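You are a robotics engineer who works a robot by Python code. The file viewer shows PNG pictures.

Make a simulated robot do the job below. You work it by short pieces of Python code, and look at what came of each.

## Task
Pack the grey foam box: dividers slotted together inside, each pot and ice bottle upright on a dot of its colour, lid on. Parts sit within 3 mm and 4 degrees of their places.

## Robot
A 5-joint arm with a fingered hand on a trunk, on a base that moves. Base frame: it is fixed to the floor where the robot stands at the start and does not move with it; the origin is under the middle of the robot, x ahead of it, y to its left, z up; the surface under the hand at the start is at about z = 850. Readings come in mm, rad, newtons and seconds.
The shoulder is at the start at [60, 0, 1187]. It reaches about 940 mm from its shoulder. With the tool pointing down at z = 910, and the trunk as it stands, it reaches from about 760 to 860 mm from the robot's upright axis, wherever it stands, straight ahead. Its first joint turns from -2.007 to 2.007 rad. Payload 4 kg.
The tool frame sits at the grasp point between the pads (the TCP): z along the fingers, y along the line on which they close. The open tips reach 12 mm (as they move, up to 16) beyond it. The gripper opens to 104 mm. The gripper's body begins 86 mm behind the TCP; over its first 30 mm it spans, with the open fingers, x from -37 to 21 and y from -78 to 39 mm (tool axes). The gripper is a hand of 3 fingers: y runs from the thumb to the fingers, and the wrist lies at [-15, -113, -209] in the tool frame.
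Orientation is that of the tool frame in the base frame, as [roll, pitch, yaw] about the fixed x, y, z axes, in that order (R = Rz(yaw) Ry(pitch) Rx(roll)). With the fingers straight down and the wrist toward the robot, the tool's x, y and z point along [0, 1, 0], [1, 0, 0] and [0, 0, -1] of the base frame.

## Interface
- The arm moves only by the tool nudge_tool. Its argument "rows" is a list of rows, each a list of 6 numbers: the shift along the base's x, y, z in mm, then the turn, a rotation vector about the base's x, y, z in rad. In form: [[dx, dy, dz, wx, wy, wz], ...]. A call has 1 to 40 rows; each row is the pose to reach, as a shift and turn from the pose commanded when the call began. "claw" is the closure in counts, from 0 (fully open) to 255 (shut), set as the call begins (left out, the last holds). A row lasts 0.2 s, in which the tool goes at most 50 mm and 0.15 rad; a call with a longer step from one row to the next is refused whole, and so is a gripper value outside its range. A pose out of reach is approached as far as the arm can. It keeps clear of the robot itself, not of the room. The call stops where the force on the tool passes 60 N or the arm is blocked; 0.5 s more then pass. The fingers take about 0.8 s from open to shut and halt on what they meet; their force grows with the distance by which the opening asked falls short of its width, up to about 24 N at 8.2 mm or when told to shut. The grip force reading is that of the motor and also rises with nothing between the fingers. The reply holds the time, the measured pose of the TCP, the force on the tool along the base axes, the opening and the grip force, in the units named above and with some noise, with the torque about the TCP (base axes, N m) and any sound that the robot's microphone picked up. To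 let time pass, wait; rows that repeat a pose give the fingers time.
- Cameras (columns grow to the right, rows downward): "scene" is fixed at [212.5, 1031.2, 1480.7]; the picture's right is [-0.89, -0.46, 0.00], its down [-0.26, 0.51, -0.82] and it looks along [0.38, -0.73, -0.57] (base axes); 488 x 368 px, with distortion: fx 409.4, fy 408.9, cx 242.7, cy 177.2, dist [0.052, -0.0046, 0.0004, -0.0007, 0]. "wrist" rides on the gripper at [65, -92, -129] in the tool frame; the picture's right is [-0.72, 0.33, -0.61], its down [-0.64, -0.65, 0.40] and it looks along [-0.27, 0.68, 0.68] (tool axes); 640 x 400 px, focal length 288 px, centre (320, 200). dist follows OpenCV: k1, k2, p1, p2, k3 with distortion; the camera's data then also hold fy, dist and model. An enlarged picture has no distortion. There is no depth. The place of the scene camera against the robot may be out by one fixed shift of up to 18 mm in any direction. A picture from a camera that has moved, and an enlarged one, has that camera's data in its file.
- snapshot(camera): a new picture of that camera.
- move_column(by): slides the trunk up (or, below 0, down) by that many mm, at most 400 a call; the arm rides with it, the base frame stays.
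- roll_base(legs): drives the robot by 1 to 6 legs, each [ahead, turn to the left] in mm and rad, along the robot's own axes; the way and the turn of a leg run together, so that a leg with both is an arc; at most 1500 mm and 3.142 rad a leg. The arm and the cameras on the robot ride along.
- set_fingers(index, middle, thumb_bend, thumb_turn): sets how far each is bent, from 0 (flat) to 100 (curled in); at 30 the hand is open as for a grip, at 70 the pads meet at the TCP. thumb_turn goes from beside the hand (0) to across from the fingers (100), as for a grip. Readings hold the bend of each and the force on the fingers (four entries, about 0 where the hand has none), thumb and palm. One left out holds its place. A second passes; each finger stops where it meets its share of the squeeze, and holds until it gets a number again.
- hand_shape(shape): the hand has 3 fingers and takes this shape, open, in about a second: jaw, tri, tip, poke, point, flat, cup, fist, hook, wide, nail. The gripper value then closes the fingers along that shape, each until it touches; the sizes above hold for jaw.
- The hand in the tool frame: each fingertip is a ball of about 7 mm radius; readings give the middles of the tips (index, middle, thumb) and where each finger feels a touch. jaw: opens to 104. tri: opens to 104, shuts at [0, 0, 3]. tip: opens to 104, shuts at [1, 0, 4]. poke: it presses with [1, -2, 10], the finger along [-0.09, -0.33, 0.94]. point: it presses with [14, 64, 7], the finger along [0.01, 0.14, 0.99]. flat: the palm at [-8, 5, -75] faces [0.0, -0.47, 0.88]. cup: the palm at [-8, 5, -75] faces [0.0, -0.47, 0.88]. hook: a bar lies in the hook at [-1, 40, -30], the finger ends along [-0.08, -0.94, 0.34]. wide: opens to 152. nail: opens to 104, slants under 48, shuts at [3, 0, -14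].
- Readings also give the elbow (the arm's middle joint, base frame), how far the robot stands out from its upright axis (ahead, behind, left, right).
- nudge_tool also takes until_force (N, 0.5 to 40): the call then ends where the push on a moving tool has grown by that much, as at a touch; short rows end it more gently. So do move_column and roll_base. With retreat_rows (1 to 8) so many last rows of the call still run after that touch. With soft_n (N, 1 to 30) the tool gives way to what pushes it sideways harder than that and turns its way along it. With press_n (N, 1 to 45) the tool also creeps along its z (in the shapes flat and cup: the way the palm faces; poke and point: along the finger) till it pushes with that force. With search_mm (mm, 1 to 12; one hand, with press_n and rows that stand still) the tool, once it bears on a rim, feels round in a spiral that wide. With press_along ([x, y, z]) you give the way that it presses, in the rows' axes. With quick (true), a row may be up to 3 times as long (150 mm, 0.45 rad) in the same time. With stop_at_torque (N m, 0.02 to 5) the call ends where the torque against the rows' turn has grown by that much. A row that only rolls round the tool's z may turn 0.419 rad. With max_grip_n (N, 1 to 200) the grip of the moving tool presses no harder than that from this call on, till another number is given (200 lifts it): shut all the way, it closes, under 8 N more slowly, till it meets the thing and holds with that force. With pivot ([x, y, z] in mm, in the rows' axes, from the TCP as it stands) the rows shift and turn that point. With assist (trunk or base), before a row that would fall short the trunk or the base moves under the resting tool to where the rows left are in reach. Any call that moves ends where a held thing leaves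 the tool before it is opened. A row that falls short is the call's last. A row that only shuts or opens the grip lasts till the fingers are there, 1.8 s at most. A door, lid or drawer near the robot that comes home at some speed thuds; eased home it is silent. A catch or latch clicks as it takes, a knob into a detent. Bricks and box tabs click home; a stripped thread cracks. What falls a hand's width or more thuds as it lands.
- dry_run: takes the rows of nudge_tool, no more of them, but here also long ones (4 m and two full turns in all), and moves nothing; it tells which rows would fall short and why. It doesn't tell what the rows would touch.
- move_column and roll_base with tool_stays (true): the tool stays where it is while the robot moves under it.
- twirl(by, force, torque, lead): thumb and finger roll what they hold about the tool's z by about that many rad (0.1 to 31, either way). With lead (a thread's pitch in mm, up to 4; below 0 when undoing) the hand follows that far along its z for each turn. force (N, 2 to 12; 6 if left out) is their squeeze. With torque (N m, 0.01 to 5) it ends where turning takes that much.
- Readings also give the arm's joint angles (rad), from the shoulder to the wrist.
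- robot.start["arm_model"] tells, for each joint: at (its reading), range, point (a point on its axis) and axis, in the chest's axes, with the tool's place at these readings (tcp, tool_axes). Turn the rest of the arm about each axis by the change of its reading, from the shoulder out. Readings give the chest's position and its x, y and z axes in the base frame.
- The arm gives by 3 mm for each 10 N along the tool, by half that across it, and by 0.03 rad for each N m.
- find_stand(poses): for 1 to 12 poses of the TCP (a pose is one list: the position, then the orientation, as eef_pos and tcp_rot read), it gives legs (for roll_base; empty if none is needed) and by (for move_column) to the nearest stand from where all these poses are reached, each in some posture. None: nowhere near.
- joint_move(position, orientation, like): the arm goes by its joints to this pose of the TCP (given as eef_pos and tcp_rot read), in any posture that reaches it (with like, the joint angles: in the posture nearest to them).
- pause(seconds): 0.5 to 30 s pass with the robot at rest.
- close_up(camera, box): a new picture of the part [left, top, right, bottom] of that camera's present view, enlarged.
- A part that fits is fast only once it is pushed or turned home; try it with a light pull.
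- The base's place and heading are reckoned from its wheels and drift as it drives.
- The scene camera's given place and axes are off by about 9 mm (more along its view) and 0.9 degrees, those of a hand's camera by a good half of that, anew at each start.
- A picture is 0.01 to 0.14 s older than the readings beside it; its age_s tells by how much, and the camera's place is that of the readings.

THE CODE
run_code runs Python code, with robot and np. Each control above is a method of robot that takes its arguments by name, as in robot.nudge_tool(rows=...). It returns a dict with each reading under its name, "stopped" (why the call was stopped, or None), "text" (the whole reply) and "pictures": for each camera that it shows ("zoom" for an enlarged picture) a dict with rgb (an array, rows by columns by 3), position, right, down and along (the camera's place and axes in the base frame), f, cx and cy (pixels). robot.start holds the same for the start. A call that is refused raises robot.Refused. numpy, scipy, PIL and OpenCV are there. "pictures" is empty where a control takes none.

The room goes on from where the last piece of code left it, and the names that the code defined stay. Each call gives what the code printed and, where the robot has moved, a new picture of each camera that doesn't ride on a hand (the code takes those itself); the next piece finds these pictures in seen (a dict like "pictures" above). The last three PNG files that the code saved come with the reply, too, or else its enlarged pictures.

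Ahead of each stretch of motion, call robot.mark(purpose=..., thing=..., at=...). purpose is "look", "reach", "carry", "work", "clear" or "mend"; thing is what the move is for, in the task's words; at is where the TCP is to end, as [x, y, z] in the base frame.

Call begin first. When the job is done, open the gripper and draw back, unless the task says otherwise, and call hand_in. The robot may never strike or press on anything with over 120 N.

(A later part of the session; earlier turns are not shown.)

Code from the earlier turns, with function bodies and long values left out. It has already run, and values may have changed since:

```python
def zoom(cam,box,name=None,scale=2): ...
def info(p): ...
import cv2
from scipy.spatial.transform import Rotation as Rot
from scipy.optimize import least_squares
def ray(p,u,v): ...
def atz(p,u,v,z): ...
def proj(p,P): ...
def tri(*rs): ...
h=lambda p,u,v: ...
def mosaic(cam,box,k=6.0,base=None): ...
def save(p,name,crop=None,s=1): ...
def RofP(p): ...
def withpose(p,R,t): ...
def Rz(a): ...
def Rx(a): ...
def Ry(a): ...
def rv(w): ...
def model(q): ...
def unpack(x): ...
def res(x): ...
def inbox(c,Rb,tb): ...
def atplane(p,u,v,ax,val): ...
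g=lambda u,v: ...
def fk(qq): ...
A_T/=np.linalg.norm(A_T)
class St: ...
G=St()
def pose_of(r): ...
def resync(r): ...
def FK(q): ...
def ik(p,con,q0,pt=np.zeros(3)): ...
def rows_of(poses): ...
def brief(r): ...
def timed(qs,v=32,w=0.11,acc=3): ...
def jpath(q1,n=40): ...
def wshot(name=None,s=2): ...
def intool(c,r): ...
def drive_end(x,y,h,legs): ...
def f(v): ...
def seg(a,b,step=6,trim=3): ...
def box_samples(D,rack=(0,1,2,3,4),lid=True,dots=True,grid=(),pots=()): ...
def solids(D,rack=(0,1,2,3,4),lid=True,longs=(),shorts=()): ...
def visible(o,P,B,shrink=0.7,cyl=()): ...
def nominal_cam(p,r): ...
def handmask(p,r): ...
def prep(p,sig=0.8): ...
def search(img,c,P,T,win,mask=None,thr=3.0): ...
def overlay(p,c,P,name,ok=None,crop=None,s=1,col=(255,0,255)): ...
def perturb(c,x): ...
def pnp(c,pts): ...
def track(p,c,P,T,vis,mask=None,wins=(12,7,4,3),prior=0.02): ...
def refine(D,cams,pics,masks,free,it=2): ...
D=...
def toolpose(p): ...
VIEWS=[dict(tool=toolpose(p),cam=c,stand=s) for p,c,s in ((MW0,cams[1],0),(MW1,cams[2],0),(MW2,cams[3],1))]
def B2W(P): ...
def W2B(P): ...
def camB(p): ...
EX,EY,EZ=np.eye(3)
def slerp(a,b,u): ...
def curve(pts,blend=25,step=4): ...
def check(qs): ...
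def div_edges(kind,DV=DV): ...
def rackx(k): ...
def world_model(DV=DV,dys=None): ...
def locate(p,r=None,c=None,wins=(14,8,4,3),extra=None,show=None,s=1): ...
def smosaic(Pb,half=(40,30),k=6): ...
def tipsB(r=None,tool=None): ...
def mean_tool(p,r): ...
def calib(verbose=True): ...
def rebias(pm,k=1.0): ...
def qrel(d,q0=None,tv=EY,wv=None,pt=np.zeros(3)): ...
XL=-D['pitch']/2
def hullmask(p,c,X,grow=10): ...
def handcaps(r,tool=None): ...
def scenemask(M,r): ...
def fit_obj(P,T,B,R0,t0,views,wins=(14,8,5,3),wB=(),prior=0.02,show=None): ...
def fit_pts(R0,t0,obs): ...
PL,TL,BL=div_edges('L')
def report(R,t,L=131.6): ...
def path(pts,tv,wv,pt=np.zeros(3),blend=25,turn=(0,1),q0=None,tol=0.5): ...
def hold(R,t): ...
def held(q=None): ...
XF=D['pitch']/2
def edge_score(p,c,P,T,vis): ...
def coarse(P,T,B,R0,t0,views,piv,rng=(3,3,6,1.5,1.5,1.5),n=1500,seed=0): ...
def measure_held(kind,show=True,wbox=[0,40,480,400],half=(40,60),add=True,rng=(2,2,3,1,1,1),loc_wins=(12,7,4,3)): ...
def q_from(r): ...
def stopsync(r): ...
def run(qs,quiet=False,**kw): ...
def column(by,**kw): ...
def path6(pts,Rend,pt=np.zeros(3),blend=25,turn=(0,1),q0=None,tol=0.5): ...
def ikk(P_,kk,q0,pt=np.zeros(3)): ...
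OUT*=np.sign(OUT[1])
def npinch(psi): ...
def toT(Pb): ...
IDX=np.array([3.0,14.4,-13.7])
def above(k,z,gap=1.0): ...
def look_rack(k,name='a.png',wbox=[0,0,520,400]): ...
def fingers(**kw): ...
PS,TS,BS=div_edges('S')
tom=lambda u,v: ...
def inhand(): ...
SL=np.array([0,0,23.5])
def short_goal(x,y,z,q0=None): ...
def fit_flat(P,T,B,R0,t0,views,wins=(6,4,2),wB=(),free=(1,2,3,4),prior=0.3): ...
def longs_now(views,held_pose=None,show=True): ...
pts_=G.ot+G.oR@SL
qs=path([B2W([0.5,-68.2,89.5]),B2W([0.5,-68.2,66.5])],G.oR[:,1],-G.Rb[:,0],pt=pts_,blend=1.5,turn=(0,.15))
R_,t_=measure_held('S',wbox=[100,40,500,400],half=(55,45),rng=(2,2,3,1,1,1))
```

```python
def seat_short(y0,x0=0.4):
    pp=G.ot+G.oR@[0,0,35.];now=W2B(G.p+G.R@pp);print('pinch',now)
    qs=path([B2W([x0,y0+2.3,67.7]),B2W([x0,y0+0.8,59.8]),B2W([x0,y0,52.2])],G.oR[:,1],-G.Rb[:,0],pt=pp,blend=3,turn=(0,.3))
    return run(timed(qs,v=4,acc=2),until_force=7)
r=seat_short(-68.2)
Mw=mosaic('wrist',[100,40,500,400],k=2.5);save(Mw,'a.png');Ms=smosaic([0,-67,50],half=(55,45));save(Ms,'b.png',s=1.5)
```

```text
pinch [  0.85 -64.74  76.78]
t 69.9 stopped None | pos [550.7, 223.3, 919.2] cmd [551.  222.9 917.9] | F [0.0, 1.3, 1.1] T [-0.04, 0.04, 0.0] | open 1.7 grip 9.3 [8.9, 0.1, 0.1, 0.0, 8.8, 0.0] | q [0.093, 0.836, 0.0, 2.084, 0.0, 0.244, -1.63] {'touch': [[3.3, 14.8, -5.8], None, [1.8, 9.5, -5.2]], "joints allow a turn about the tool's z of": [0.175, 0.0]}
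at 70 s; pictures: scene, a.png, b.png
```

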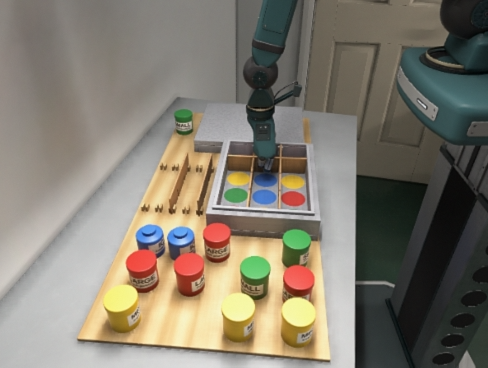

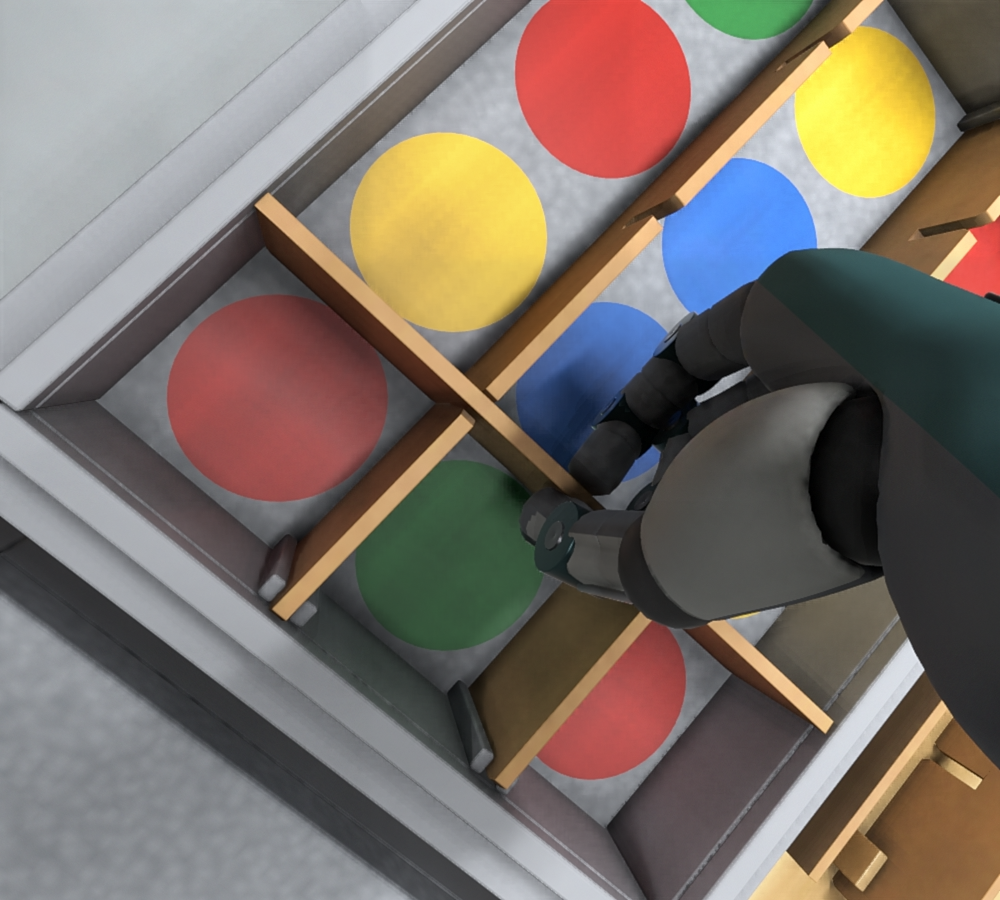

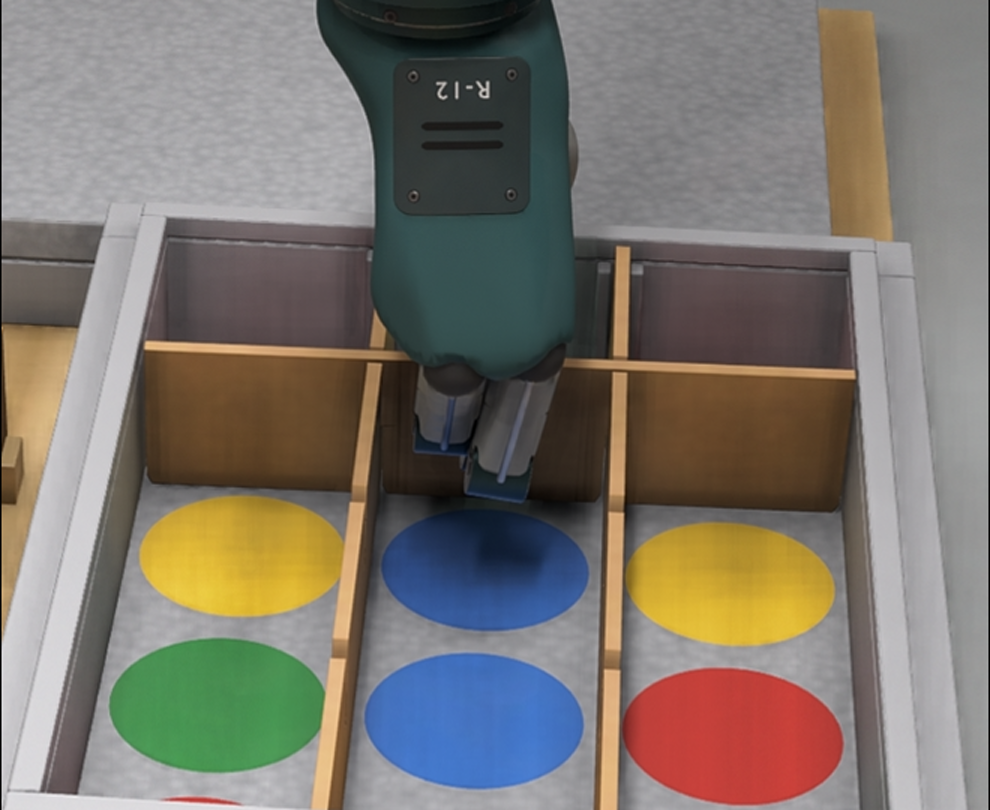

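```python
robot.mark(purpose='clear',thing='first short divider',at=list(map(float,G.p+[0,0,40])))
r=fingers(thumb_bend=68.5)
G.shorts=[-68.2];G.ocam=None
PSI=np.radians(5);NP=npinch(PSI);PT=IDX-9.0*NP
def to_rack(k,gap=1.0):
    q0=G.q.copy();q0[6]+=1.5
    qe,e,ea=ik(above(k,62,gap),[(A_T,-EZ),(NP,G.Rb[:,0])],q0,PT);assert e<.2
    p0=W2B(G.p+G.R@PT)
    robot.mark(purpose='reach',thing='short divider',at=list(map(float,above(k,39))))
    qs=path6([B2W(p0+[0,3.5,2]),B2W([p0[0],p0[1]+3.5,104]),above(k,104,gap),above(k,62,gap)],qe,pt=PT,blend=[2,22,30],turn=(.17,.85))
    qs=timed(qs,v=22,w=0.12,acc=5)
    if check(qs): return run(qs)
r=to_rack(2);print(r['fingertips'])
R_,t_,pp=look_rack(2)
```

```text
t 71.1 stopped None | pos [550.6, 223.2, 919.2] cmd [551.  222.9 917.9] | F [0.1, 0.3, -0.1] T [-0.01, 0.02, 0.01] | open 19.8 grip 0.0 [0.0, 0.0, 0.0, 0.0, 0.0, 0.0] | q [0.093, 0.836, 0.0, 2.084, 0.0, 0.244, -1.632] {'mean force': [0.06, -0.07, -0.04]}
[[2.4, 18.8, -13.2], [-9.1, -4.6, -46.7], [0.3, -11.3, 3.7]] [71.0, 93.0, 68.0, 100.0] along 4.6 normal 34.2 x 2.1
23 rows: every row is in reach
t 76.2 stopped None | pos [704.2, 370.0, 922.2] cmd [704.9 369.2 921.2] | F [0.8, -0.2, 0.2] T [-0.01, -0.02, 0.02] | open 18.7 grip 0.0 [0.0, 0.0, 0.0, 0.0, 0.1, 0.0] | q [0.049, 1.197, 0.0, 1.157, 0.0, 0.785, -0.035] {"joints allow a turn about the tool's z of": [0.0, 0.0]}
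[[2.4, 18.8, -13.2], [-9.1, -4.6, -46.7], [-0.4, -11.2, 3.2]]
locate (241, 0.48) [195.37  64.86 231.75]
fit [51, 67] 0.14
tilts deg (about X,Y,Z) [-0.23  0.15 -0.08] bottom ends [209.6   97.55  -0.42] [209.32 -98.04   0.36] top mid [209.58  -0.06  46.67]
pinch point by camera [209.49  -0.05  62.72] by command [210.55   0.    62.  ] normal [1. 0. 0.]
at 76 s; pictures: scene, a.png, c.png, b.png
```

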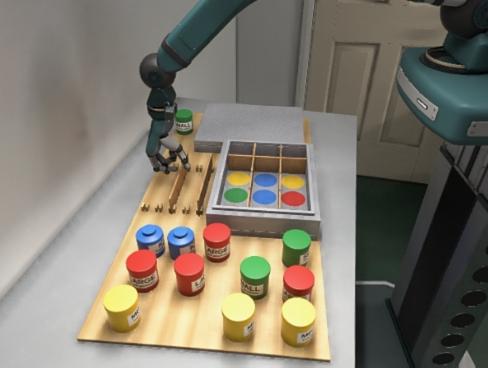

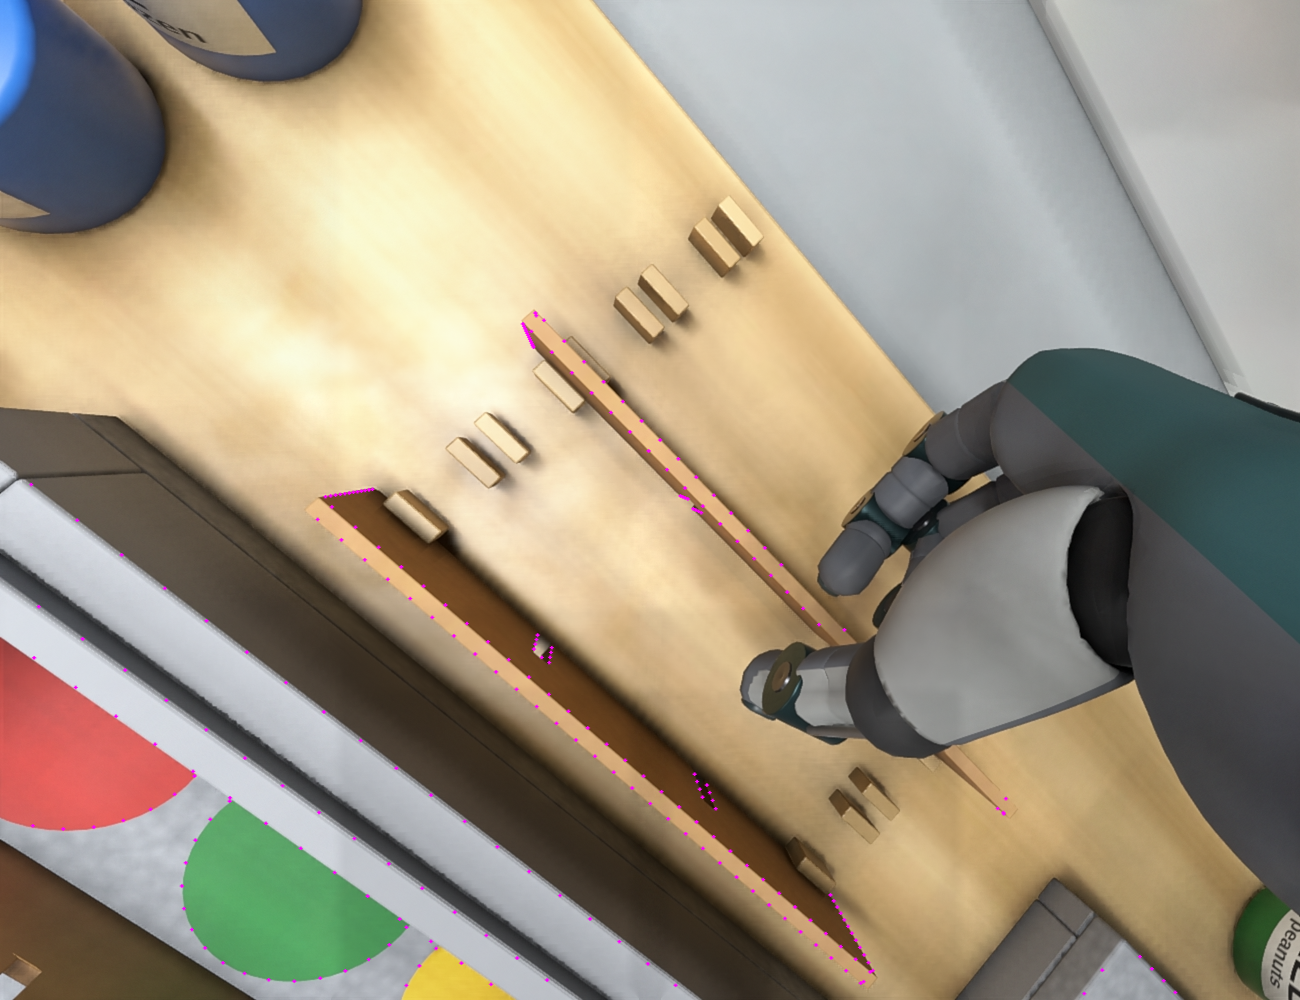

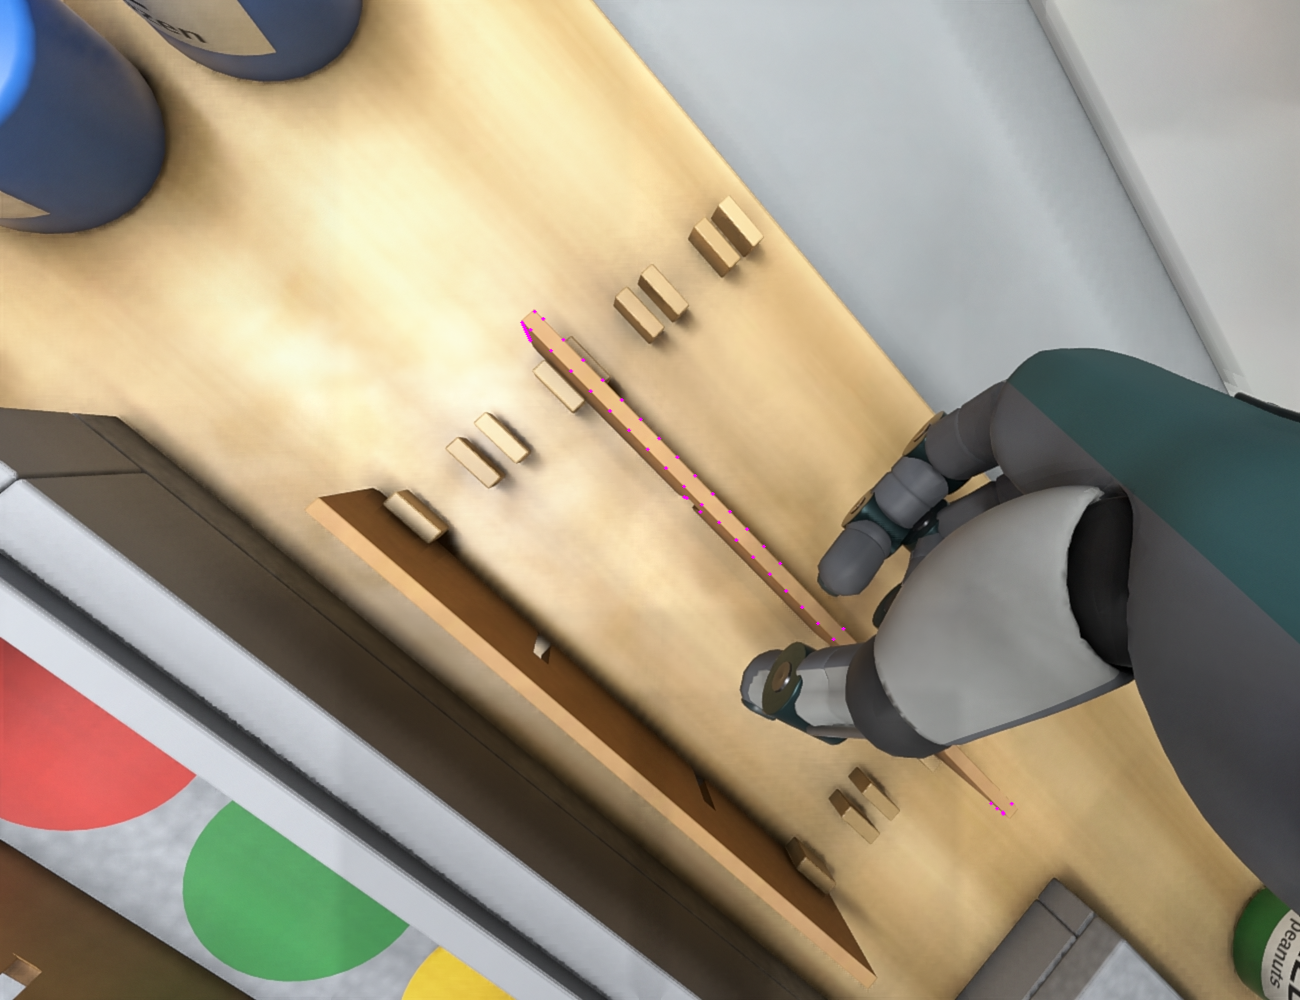

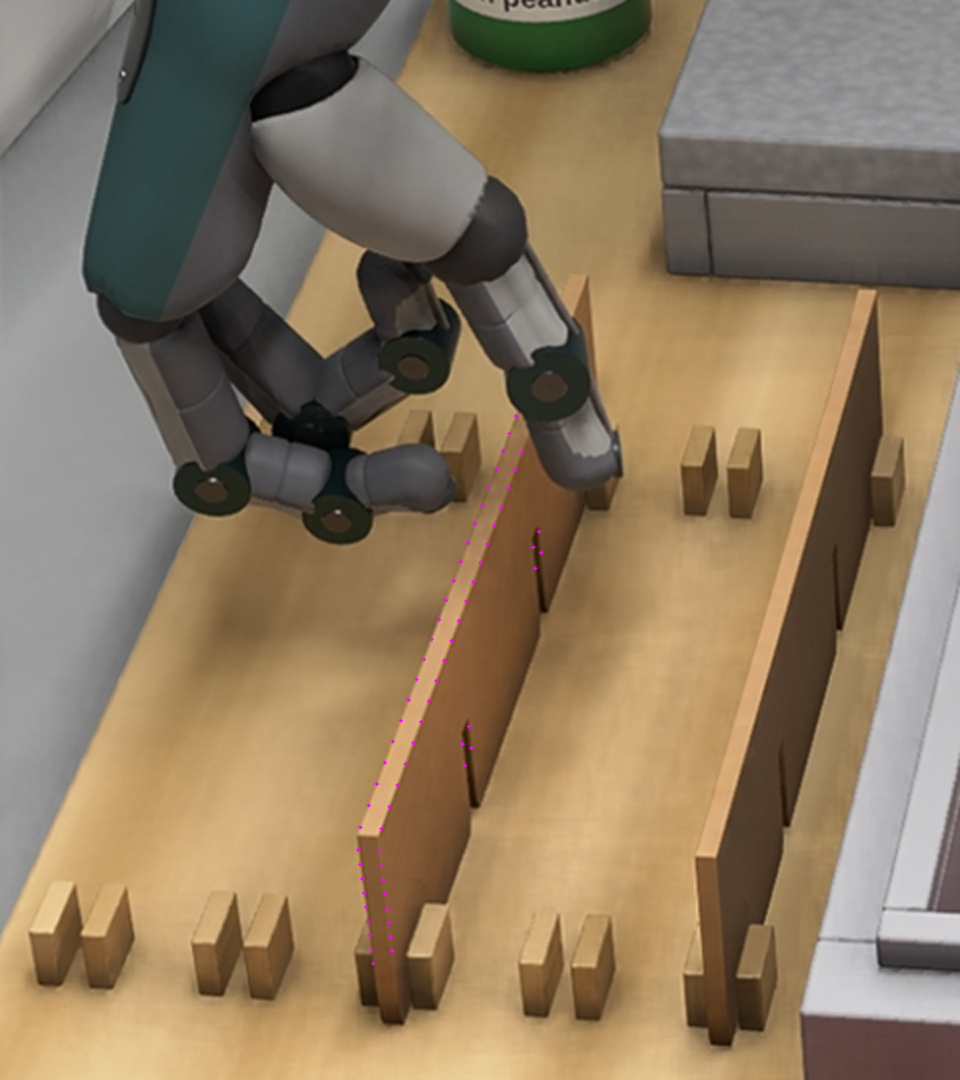

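```python
r=run([G.q]*2,claw=234);print(r['shape'],r['fingertips'])
r=fingers(thumb_bend=66,thumb_turn=100)
M=smosaic(tipsB().mean(0)+[0,0,-5]);overlay(M,M,tipsB(),'b.png',s=2.5)
```

```text
t 78.2 stopped None | pos [704.4, 370.3, 922.4] cmd [704.9 369.2 921.2] | F [-0.5, 0.6, -0.5] T [-0.03, 0.0, -0.01] | open 9.0 grip 0.0 [0.0, 0.0, 0.0, 0.1, 0.1, 0.0] | q [0.047, 1.197, 0.0, 1.157, 0.0, 0.785, -0.035] {'mean force': [0.09, 0.05, 0.04], "joints allow a turn about the tool's z of": [0.0, 0.0]}
nail [[3.0, 10.6, -13.5], [-9.1, -4.6, -46.7], [2.9, -11.4, -14.5]]
t 79.5 stopped None | pos [704.4, 370.3, 922.4] cmd [704.9 369.2 921.2] | F [-0.8, 0.3, -0.8] T [-0.02, 0.03, 0.01] | open 7.2 grip 0.1 [0.1, 0.0, 0.0, 0.0, 0.0, 0.0] | q [0.047, 1.197, 0.0, 1.157, 0.0, 0.785, -0.035] {'mean force': [-0.01, 0.11, 0.05]}
[[3.4, 12.0, -13.6], [-9.1, -4.6, -46.7], [1.6, -7.1, -0.9]] [74.0, 93.0, 66.0, 100.0] along 1.3 normal 22.9 x 1.8
at 79 s; pictures: scene, b.png
```

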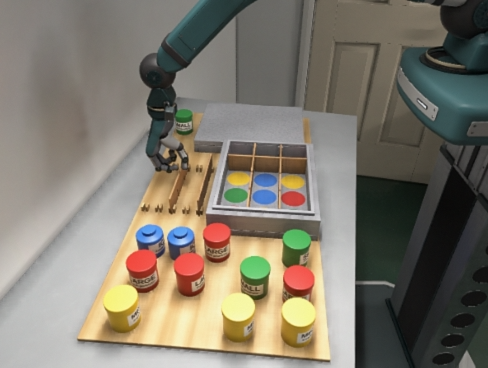

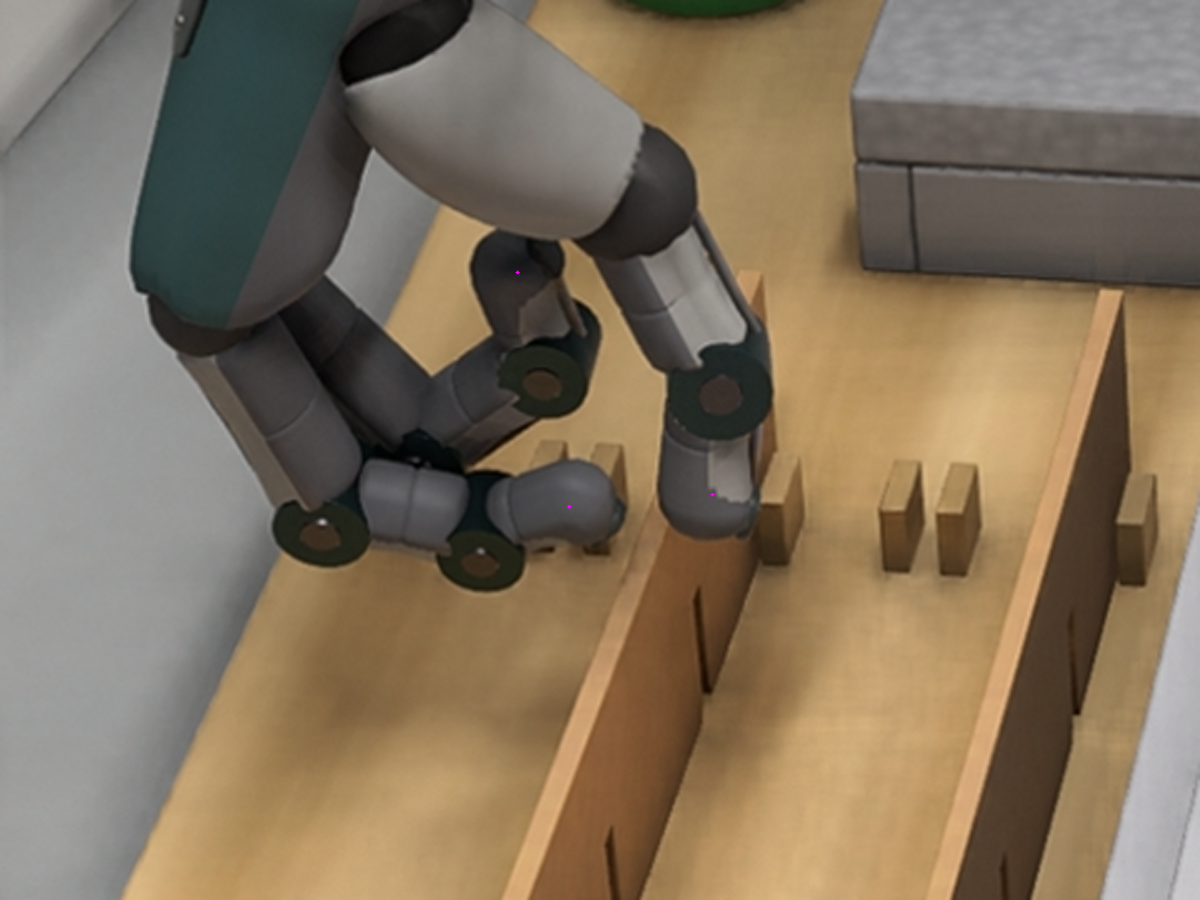

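```python
r=fingers(thumb_bend=65)
IDX=np.array([3.2,11.3,-13.55]);PTn=IDX-11.3*NP
cur=pp+G.Rb.T@G.R@(PTn-PT);PT=PTn
d=np.array([209.55+0.6,0,39.6])-cur;print(d)
qs=timed(path6([G.p+G.R@PT+G.Rb@[d[0],d[1],-6],G.p+G.R@PT+G.Rb@d],G.q,pt=PT,blend=4),v=10,acc=2)
r=run(qs)
if max(r['finger forces'])<1.5:
    r=fingers(thumb_bend=88)
wshot('a.png');M=smosaic(tipsB().mean(0)+[0,0,-5]);overlay(M,M,tipsB(),'b.png',s=2.5)
```

```text
t 80.6 stopped None | pos [704.4, 370.3, 922.4] cmd [704.9 369.2 921.2] | F [-0.2, -0.2, 0.4] T [0.01, -0.02, -0.02] | open 12.9 grip 0.1 [0.0, 0.0, 0.0, 0.0, 0.0, 0.0] | q [0.047, 1.197, 0.0, 1.157, 0.0, 0.785, -0.035] {'mean force': [-0.13, -0.08, -0.11]}
[[3.4, 12.0, -13.6], [-9.1, -4.6, -46.7], [0.6, -12.2, 1.8]] [74.0, 93.0, 47.0, 100.0] along 2.2 normal 28.6 x 2.8
[  5.54   0.07 -24.86]
t 81.8 stopped None | pos [709.2, 372.1, 896.2] cmd [710.  371.3 896.4] | F [0.0, 0.9, -1.0] T [-0.03, 0.02, 0.01] | open 13.4 grip 0.2 [0.0, 0.0, 0.0, 0.0, 0.0, 0.1] | q [0.047, 1.271, 0.0, 1.084, 0.0, 0.784, -0.033] {"joints allow a turn about the tool's z of": [0.0, 0.0]}
t 82.9 stopped None | pos [707.4, 371.3, 897.6] cmd [710.  371.3 896.4] | F [-4.6, -3.2, 6.0] T [0.02, -0.07, -0.04] | open 2.4 grip 7.4 [5.4, 0.1, 0.0, 0.0, 10.0, 0.0] | q [0.047, 1.267, 0.0, 1.091, 0.0, 0.782, -0.033] {'mean force': [-1.2, -0.54, 1.8], 'touch': [[6.6, 10.2, -5.8], None, [1.3, 5.3, -2.9]]}
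[[2.9, 14.2, -12.6], [-9.1, -4.6, -46.7], [2.3, 1.5, -0.6]] [73.0, 93.0, 79.0, 100.0] along -2.0 normal 17.4 x 0.6
at 83 s; pictures: scene, a.png, b.png
```

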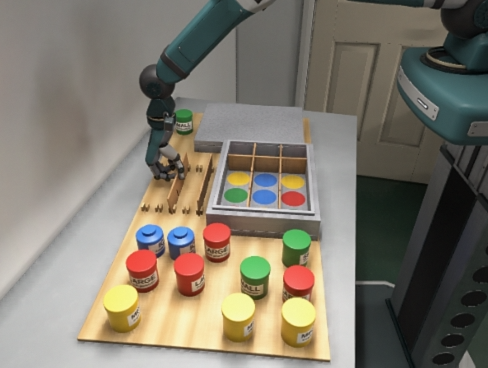

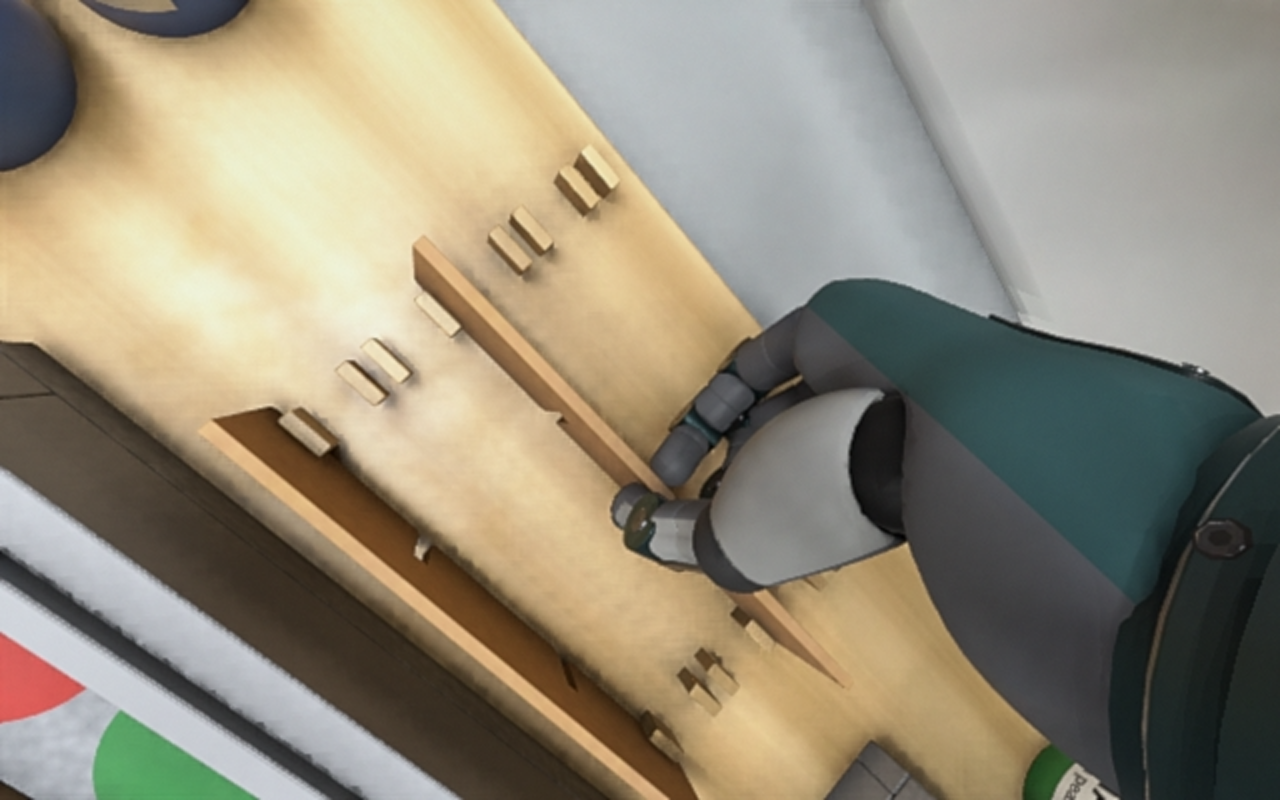

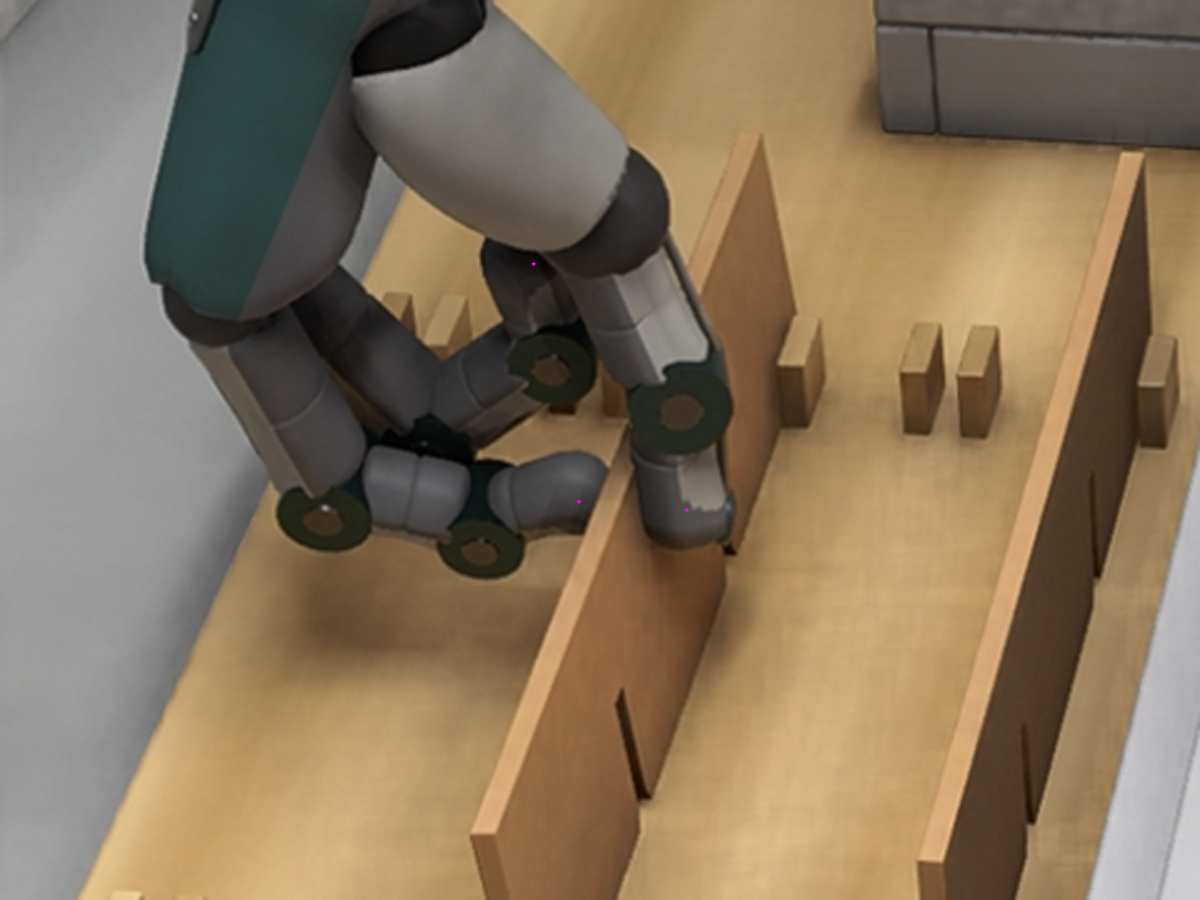

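```python
def carry_short(y0,mis=10,psi=0,zb=74):
    F=np.array(G.r['fingertips']);n=npinch(np.radians(psi))*np.cos(np.radians(mis))+A_T*np.sin(np.radians(mis))
    up=-A_T-n*(-A_T@n);up/=np.linalg.norm(up);G.oR=np.c_[n,np.cross(up,n),up];G.ot=F[2]+7.8*n-37*up;G.ocam=None
    pts_=G.ot+G.oR@SL;p0=W2B(G.p+G.R@pts_)
    q0=G.q.copy();q0[6]-=1.5
    qe=short_goal(0.3,y0,zb+23,q0)
    robot.mark(purpose='carry',thing='short divider',at=list(map(float,FK(qe)[0]-[0,0,zb-18])))
    qa=path6([B2W(p0+[-2.5,0,5]),B2W([p0[0]-2.5,p0[1],106]),B2W([0.3,y0,106]),B2W([0.3,y0,zb+23])],qe,pt=pts_,blend=[3,14,9],turn=(.25,.93))
    qs=timed(qa,v=20,w=0.12,acc=5)
    if check(qs): return run(qs)
G.rack=[0]
r=carry_short(-0.8);print(r['fingertips'])
R_,t_=measure_held('S',wbox=[100,40,500,400],half=(55,45),rng=(3,10,8,2,2,2));inhand()
```

```text
23 rows: every row is in reach
t 87.8 stopped None | pos [520.4, 292.6, 973.6] cmd [521.8 291.9 973.8] | F [0.2, -0.3, 0.0] T [0.03, 0.0, 0.01] | open 2.1 grip 7.2 [7.2, 0.0, 0.1, 0.0, 7.3, 0.0] | q [-0.096, 0.681, 0.0, 2.128, 0.0, 0.333, -1.375] {'touch': [[5.9, 13.6, -4.0], None, [8.7, 10.0, -2.3]], "joints allow a turn about the tool's z of": [0.0, 0.0]}
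[[1.6, 16.7, -10.8], [-9.1, -4.6, -46.7], [12.1, 5.6, -2.5]]
locate (322, 0.25) [-68.57  -2.83 283.13]
fit [11, 59] 0.37
tilts deg (about X,Y,Z) [  9.92 -17.57 100.04] bottom ends [-91.95   7.14  58.28] [99.51 40.99 79.58] top mid [  1.3   10.1  113.42]
change against plan [-27.13  -9.82  -6.73] [ -3.5   26.32 -13.45]
mismatch deg -16.6, psi -11.9, end-to-end tilt 6.3 tips in the divider [array([ 1.1,  0.3, 43.7]), array([ 15.1, -15.5,  81.2]), array([-9.8, 12.9, 48.4])] [array([-5.2,  6. , 42.4]), None, array([-8.1,  9.3, 44.5])]
at 88 s; pictures: scene, a.png, b.png
```

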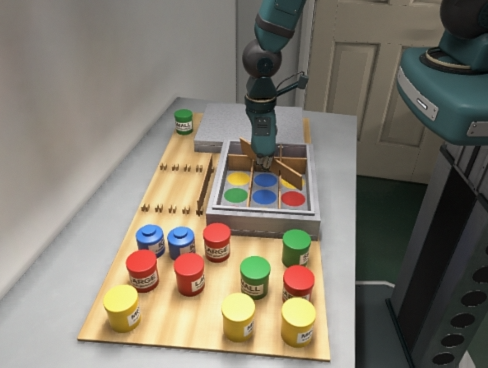

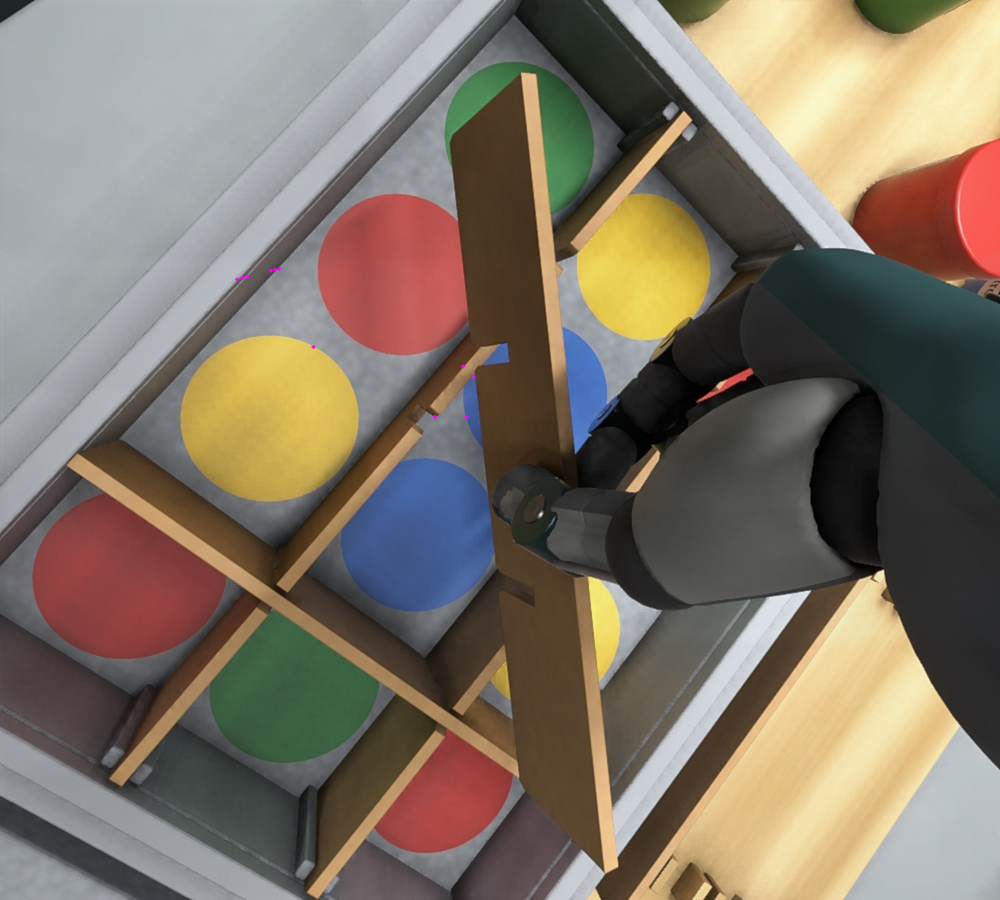

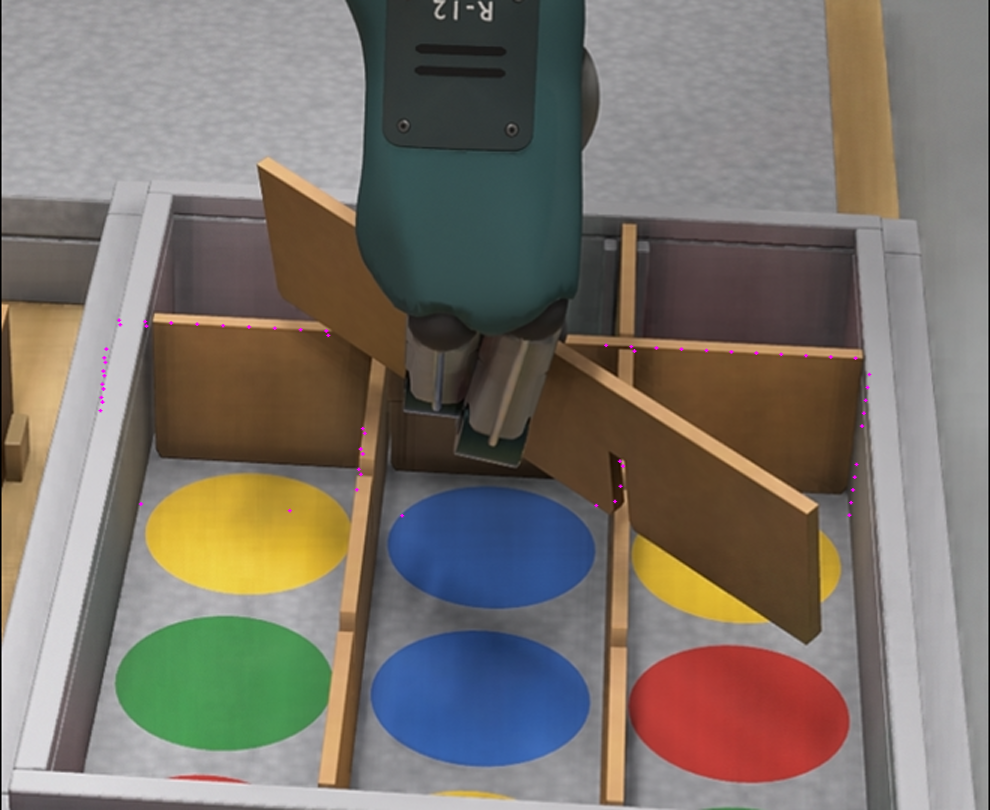

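```python
Mw,Ms=G.Mw,G.Ms;c=camB(Mw);VIEWS.pop()
ex=np.zeros(Mw['rgb'].shape[:2],np.uint8);cv2.fillPoly(ex,[np.array([(440,135),(545,60),(630,880),(505,790)])],1)
c=locate(Mw,extra=ex>0)
R0=Rz(np.radians(48))@Ry(np.radians(10));t0=np.array([-5,-5,74.])
R_,t_=fit_pts(R0,t0,[(c,[0,97.8,46.7],(529,73)),(c,[-2,97.8,1],(451,143)),(c,[0,-97.8,46.7],(610,868)),(c,[-2,-97.8,1],(521,786)),(Ms,[0,97.8,46.7],(813/1.5,508/1.5)),(Ms,[0,97.8,0],(812/1.5,642/1.5)),(Ms,[0,-97.8,46.7],(263/1.5,161/1.5))])
R_,t_=fit_obj(PS,TS,BS,R_,t_,[(Mw,c,handmask(Mw,G.r)),(Ms,Ms,scenemask(Ms,G.r))],wins=(5,3,2),show=[('a.png',1),('b.png',1.5)])
report(R_,t_,97.8);hold(R_,t_);G.ocam=(RofP(c).T@R_,RofP(c).T@(t_-c['position']));inhand()
qe=short_goal(0.3,-0.8,66);print(qe);report(*held(qe),97.8);p,R=FK(qe)
tip=np.array(G.r['fingertips'][0])
for n,X in (('tip',tip),('DIP',tip+17*OUT+4*A_T),('PIP',tip+43*OUT+2*A_T),('thumb',np.array(G.r['fingertips'][2]))): print(n,W2B(p+R@X))
```

```text
locate (349, 0.23) [-68.56  -2.97 283.13]
points 4.8802127696539515
fit [91, 97] 0.28
tilts deg (about X,Y,Z) [-7.49 10.74 46.43] bottom ends [-82.16  67.28  68.57] [ 60.53 -66.23  77.22] top mid [ -5.39   9.27 118.44]
mismatch deg 12.4, psi 43.6, end-to-end tilt 2.5 tips in the divider [array([ 8. , -2.4, 40.5]), array([ 9.5, -8.9, 83.1]), array([-8.8, -4.2, 36.8])] [array([ 1.3, -3.6, 35.3]), None, array([-3.5, -4.2, 35. ])]
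[-0.12  0.77  0.    2.1   0.    0.32 -2.11]
tilts deg (about X,Y,Z) [-10.25  10.25  89.58] bottom ends [-97.5   -6.08  43.23] [98.1  -6.08 43.23] top mid [ 0.3   4.47 88.72]
tip [ 2.68 10.81 80.69]
DIP [-9.03 23.12 77.08]
PIP [-26.6   42.03  79.62]
thumb [ 4.47 -6.39 80.83]
at 88 s; pictures: a.png, b.png
```

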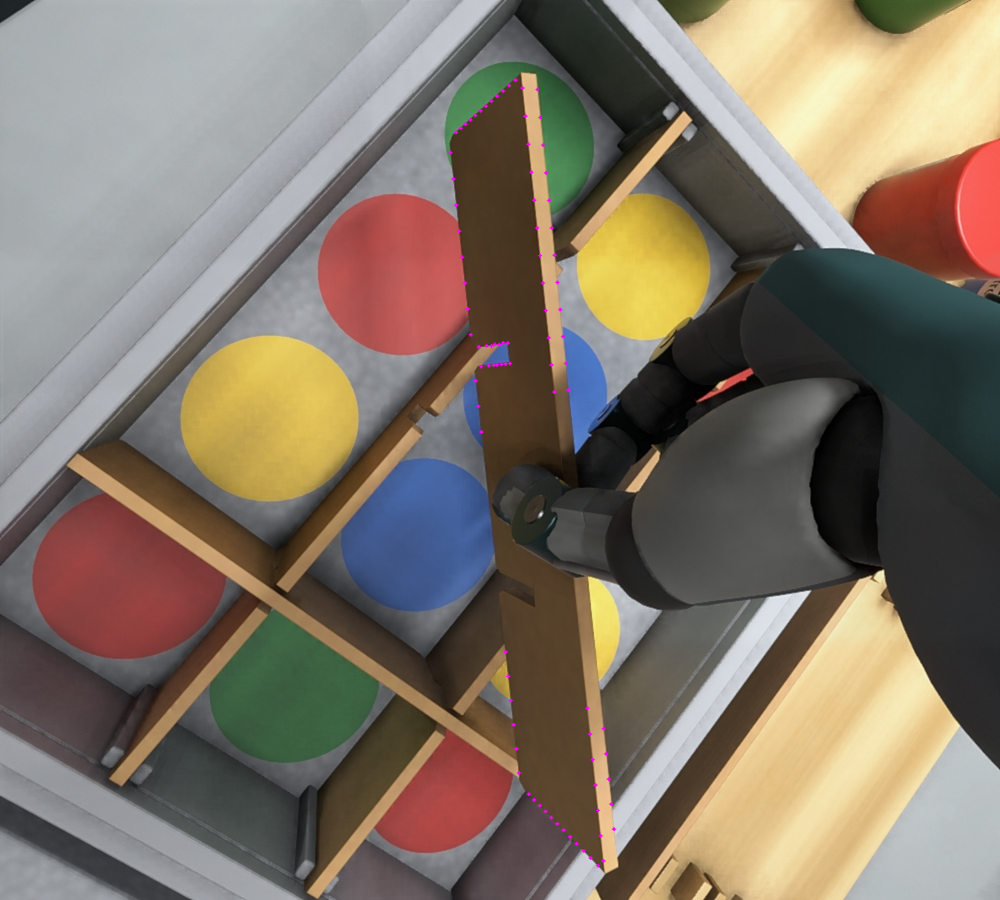

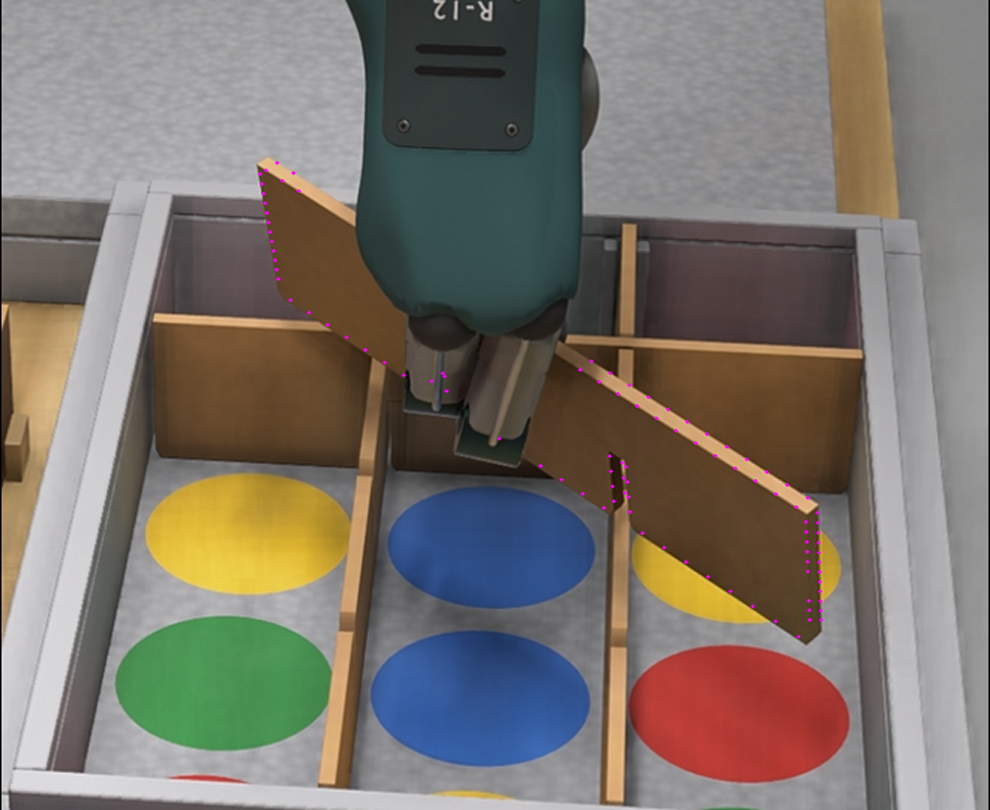

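```python
robot.mark(purpose='mend',thing='second short divider',at=list(map(float,FK(qe)[0])))
pts_=G.ot+G.oR@SL;p0=W2B(G.p+G.R@pts_)
qe=short_goal(0.3,-0.8,94)
qs=timed(path6([B2W((p0+[0.3,-.8,94])/2+[0,0,4]),B2W([0.3,-0.8,94])],qe,pt=pts_,blend=6),v=10,w=0.11,acc=2)
print([round(min((held(q)[0]@[0,s*97.8,0]+held(q)[1])[2] for s in (-1,1)),1) for q in qs])
r=run(qs);print(r['fingertips'])
R_,t_=measure_held('S',wbox=[100,40,500,400],half=(55,45),rng=(2,6,4,1.5,1.5,1.5));inhand()
```

```text
[np.float64(69.6), np.float64(70.5), np.float64(71.2), np.float64(71.7), np.float64(72.1), np.float64(72.3), np.float64(72.1), np.float64(71.2)]
t 89.9 stopped None | pos [532.2, 299.4, 971.4] cmd [533.7 302.2 971.4] | F [0.7, -0.6, -0.4] T [-0.03, 0.0, 0.01] | open 2.1 grip 7.1 [7.3, 0.1, 0.0, 0.1, 7.2, 0.0] | q [-0.115, 0.686, 0.0, 2.131, 0.0, 0.372, -2.114] {'touch': [[6.5, 13.0, -3.1], None, [8.3, 10.2, -2.6]], "joints allow a turn about the tool's z of": [0.0, 0.0]}
[[1.6, 16.7, -10.8], [-9.1, -4.6, -46.7], [12.1, 5.6, -2.5]]
locate (389, 0.27) [-28.46 -46.67 283.71]
fit [90, 104] 0.3
tilts deg (about X,Y,Z) [-10.29  10.13  89.73] bottom ends [-96.23  -6.7   71.32] [99.37 -6.17 71.6 ] top mid [  1.47   4.07 116.96]
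change against plan [ 0.02 -0.17 -0.07] [-0.68 -1.07  0.45]
mismatch deg 12.4, psi 43.5, end-to-end tilt 2.6 tips in the divider [array([ 8.5, -1.2, 40.4]), array([10. , -7.8, 82.9]), array([-8.4, -3. , 36.6])] [array([ 0.6, -2.6, 34.6]), None, array([-2.6, -3.1, 35.1])]
at 90 s; pictures: scene, a.png, b.png
```

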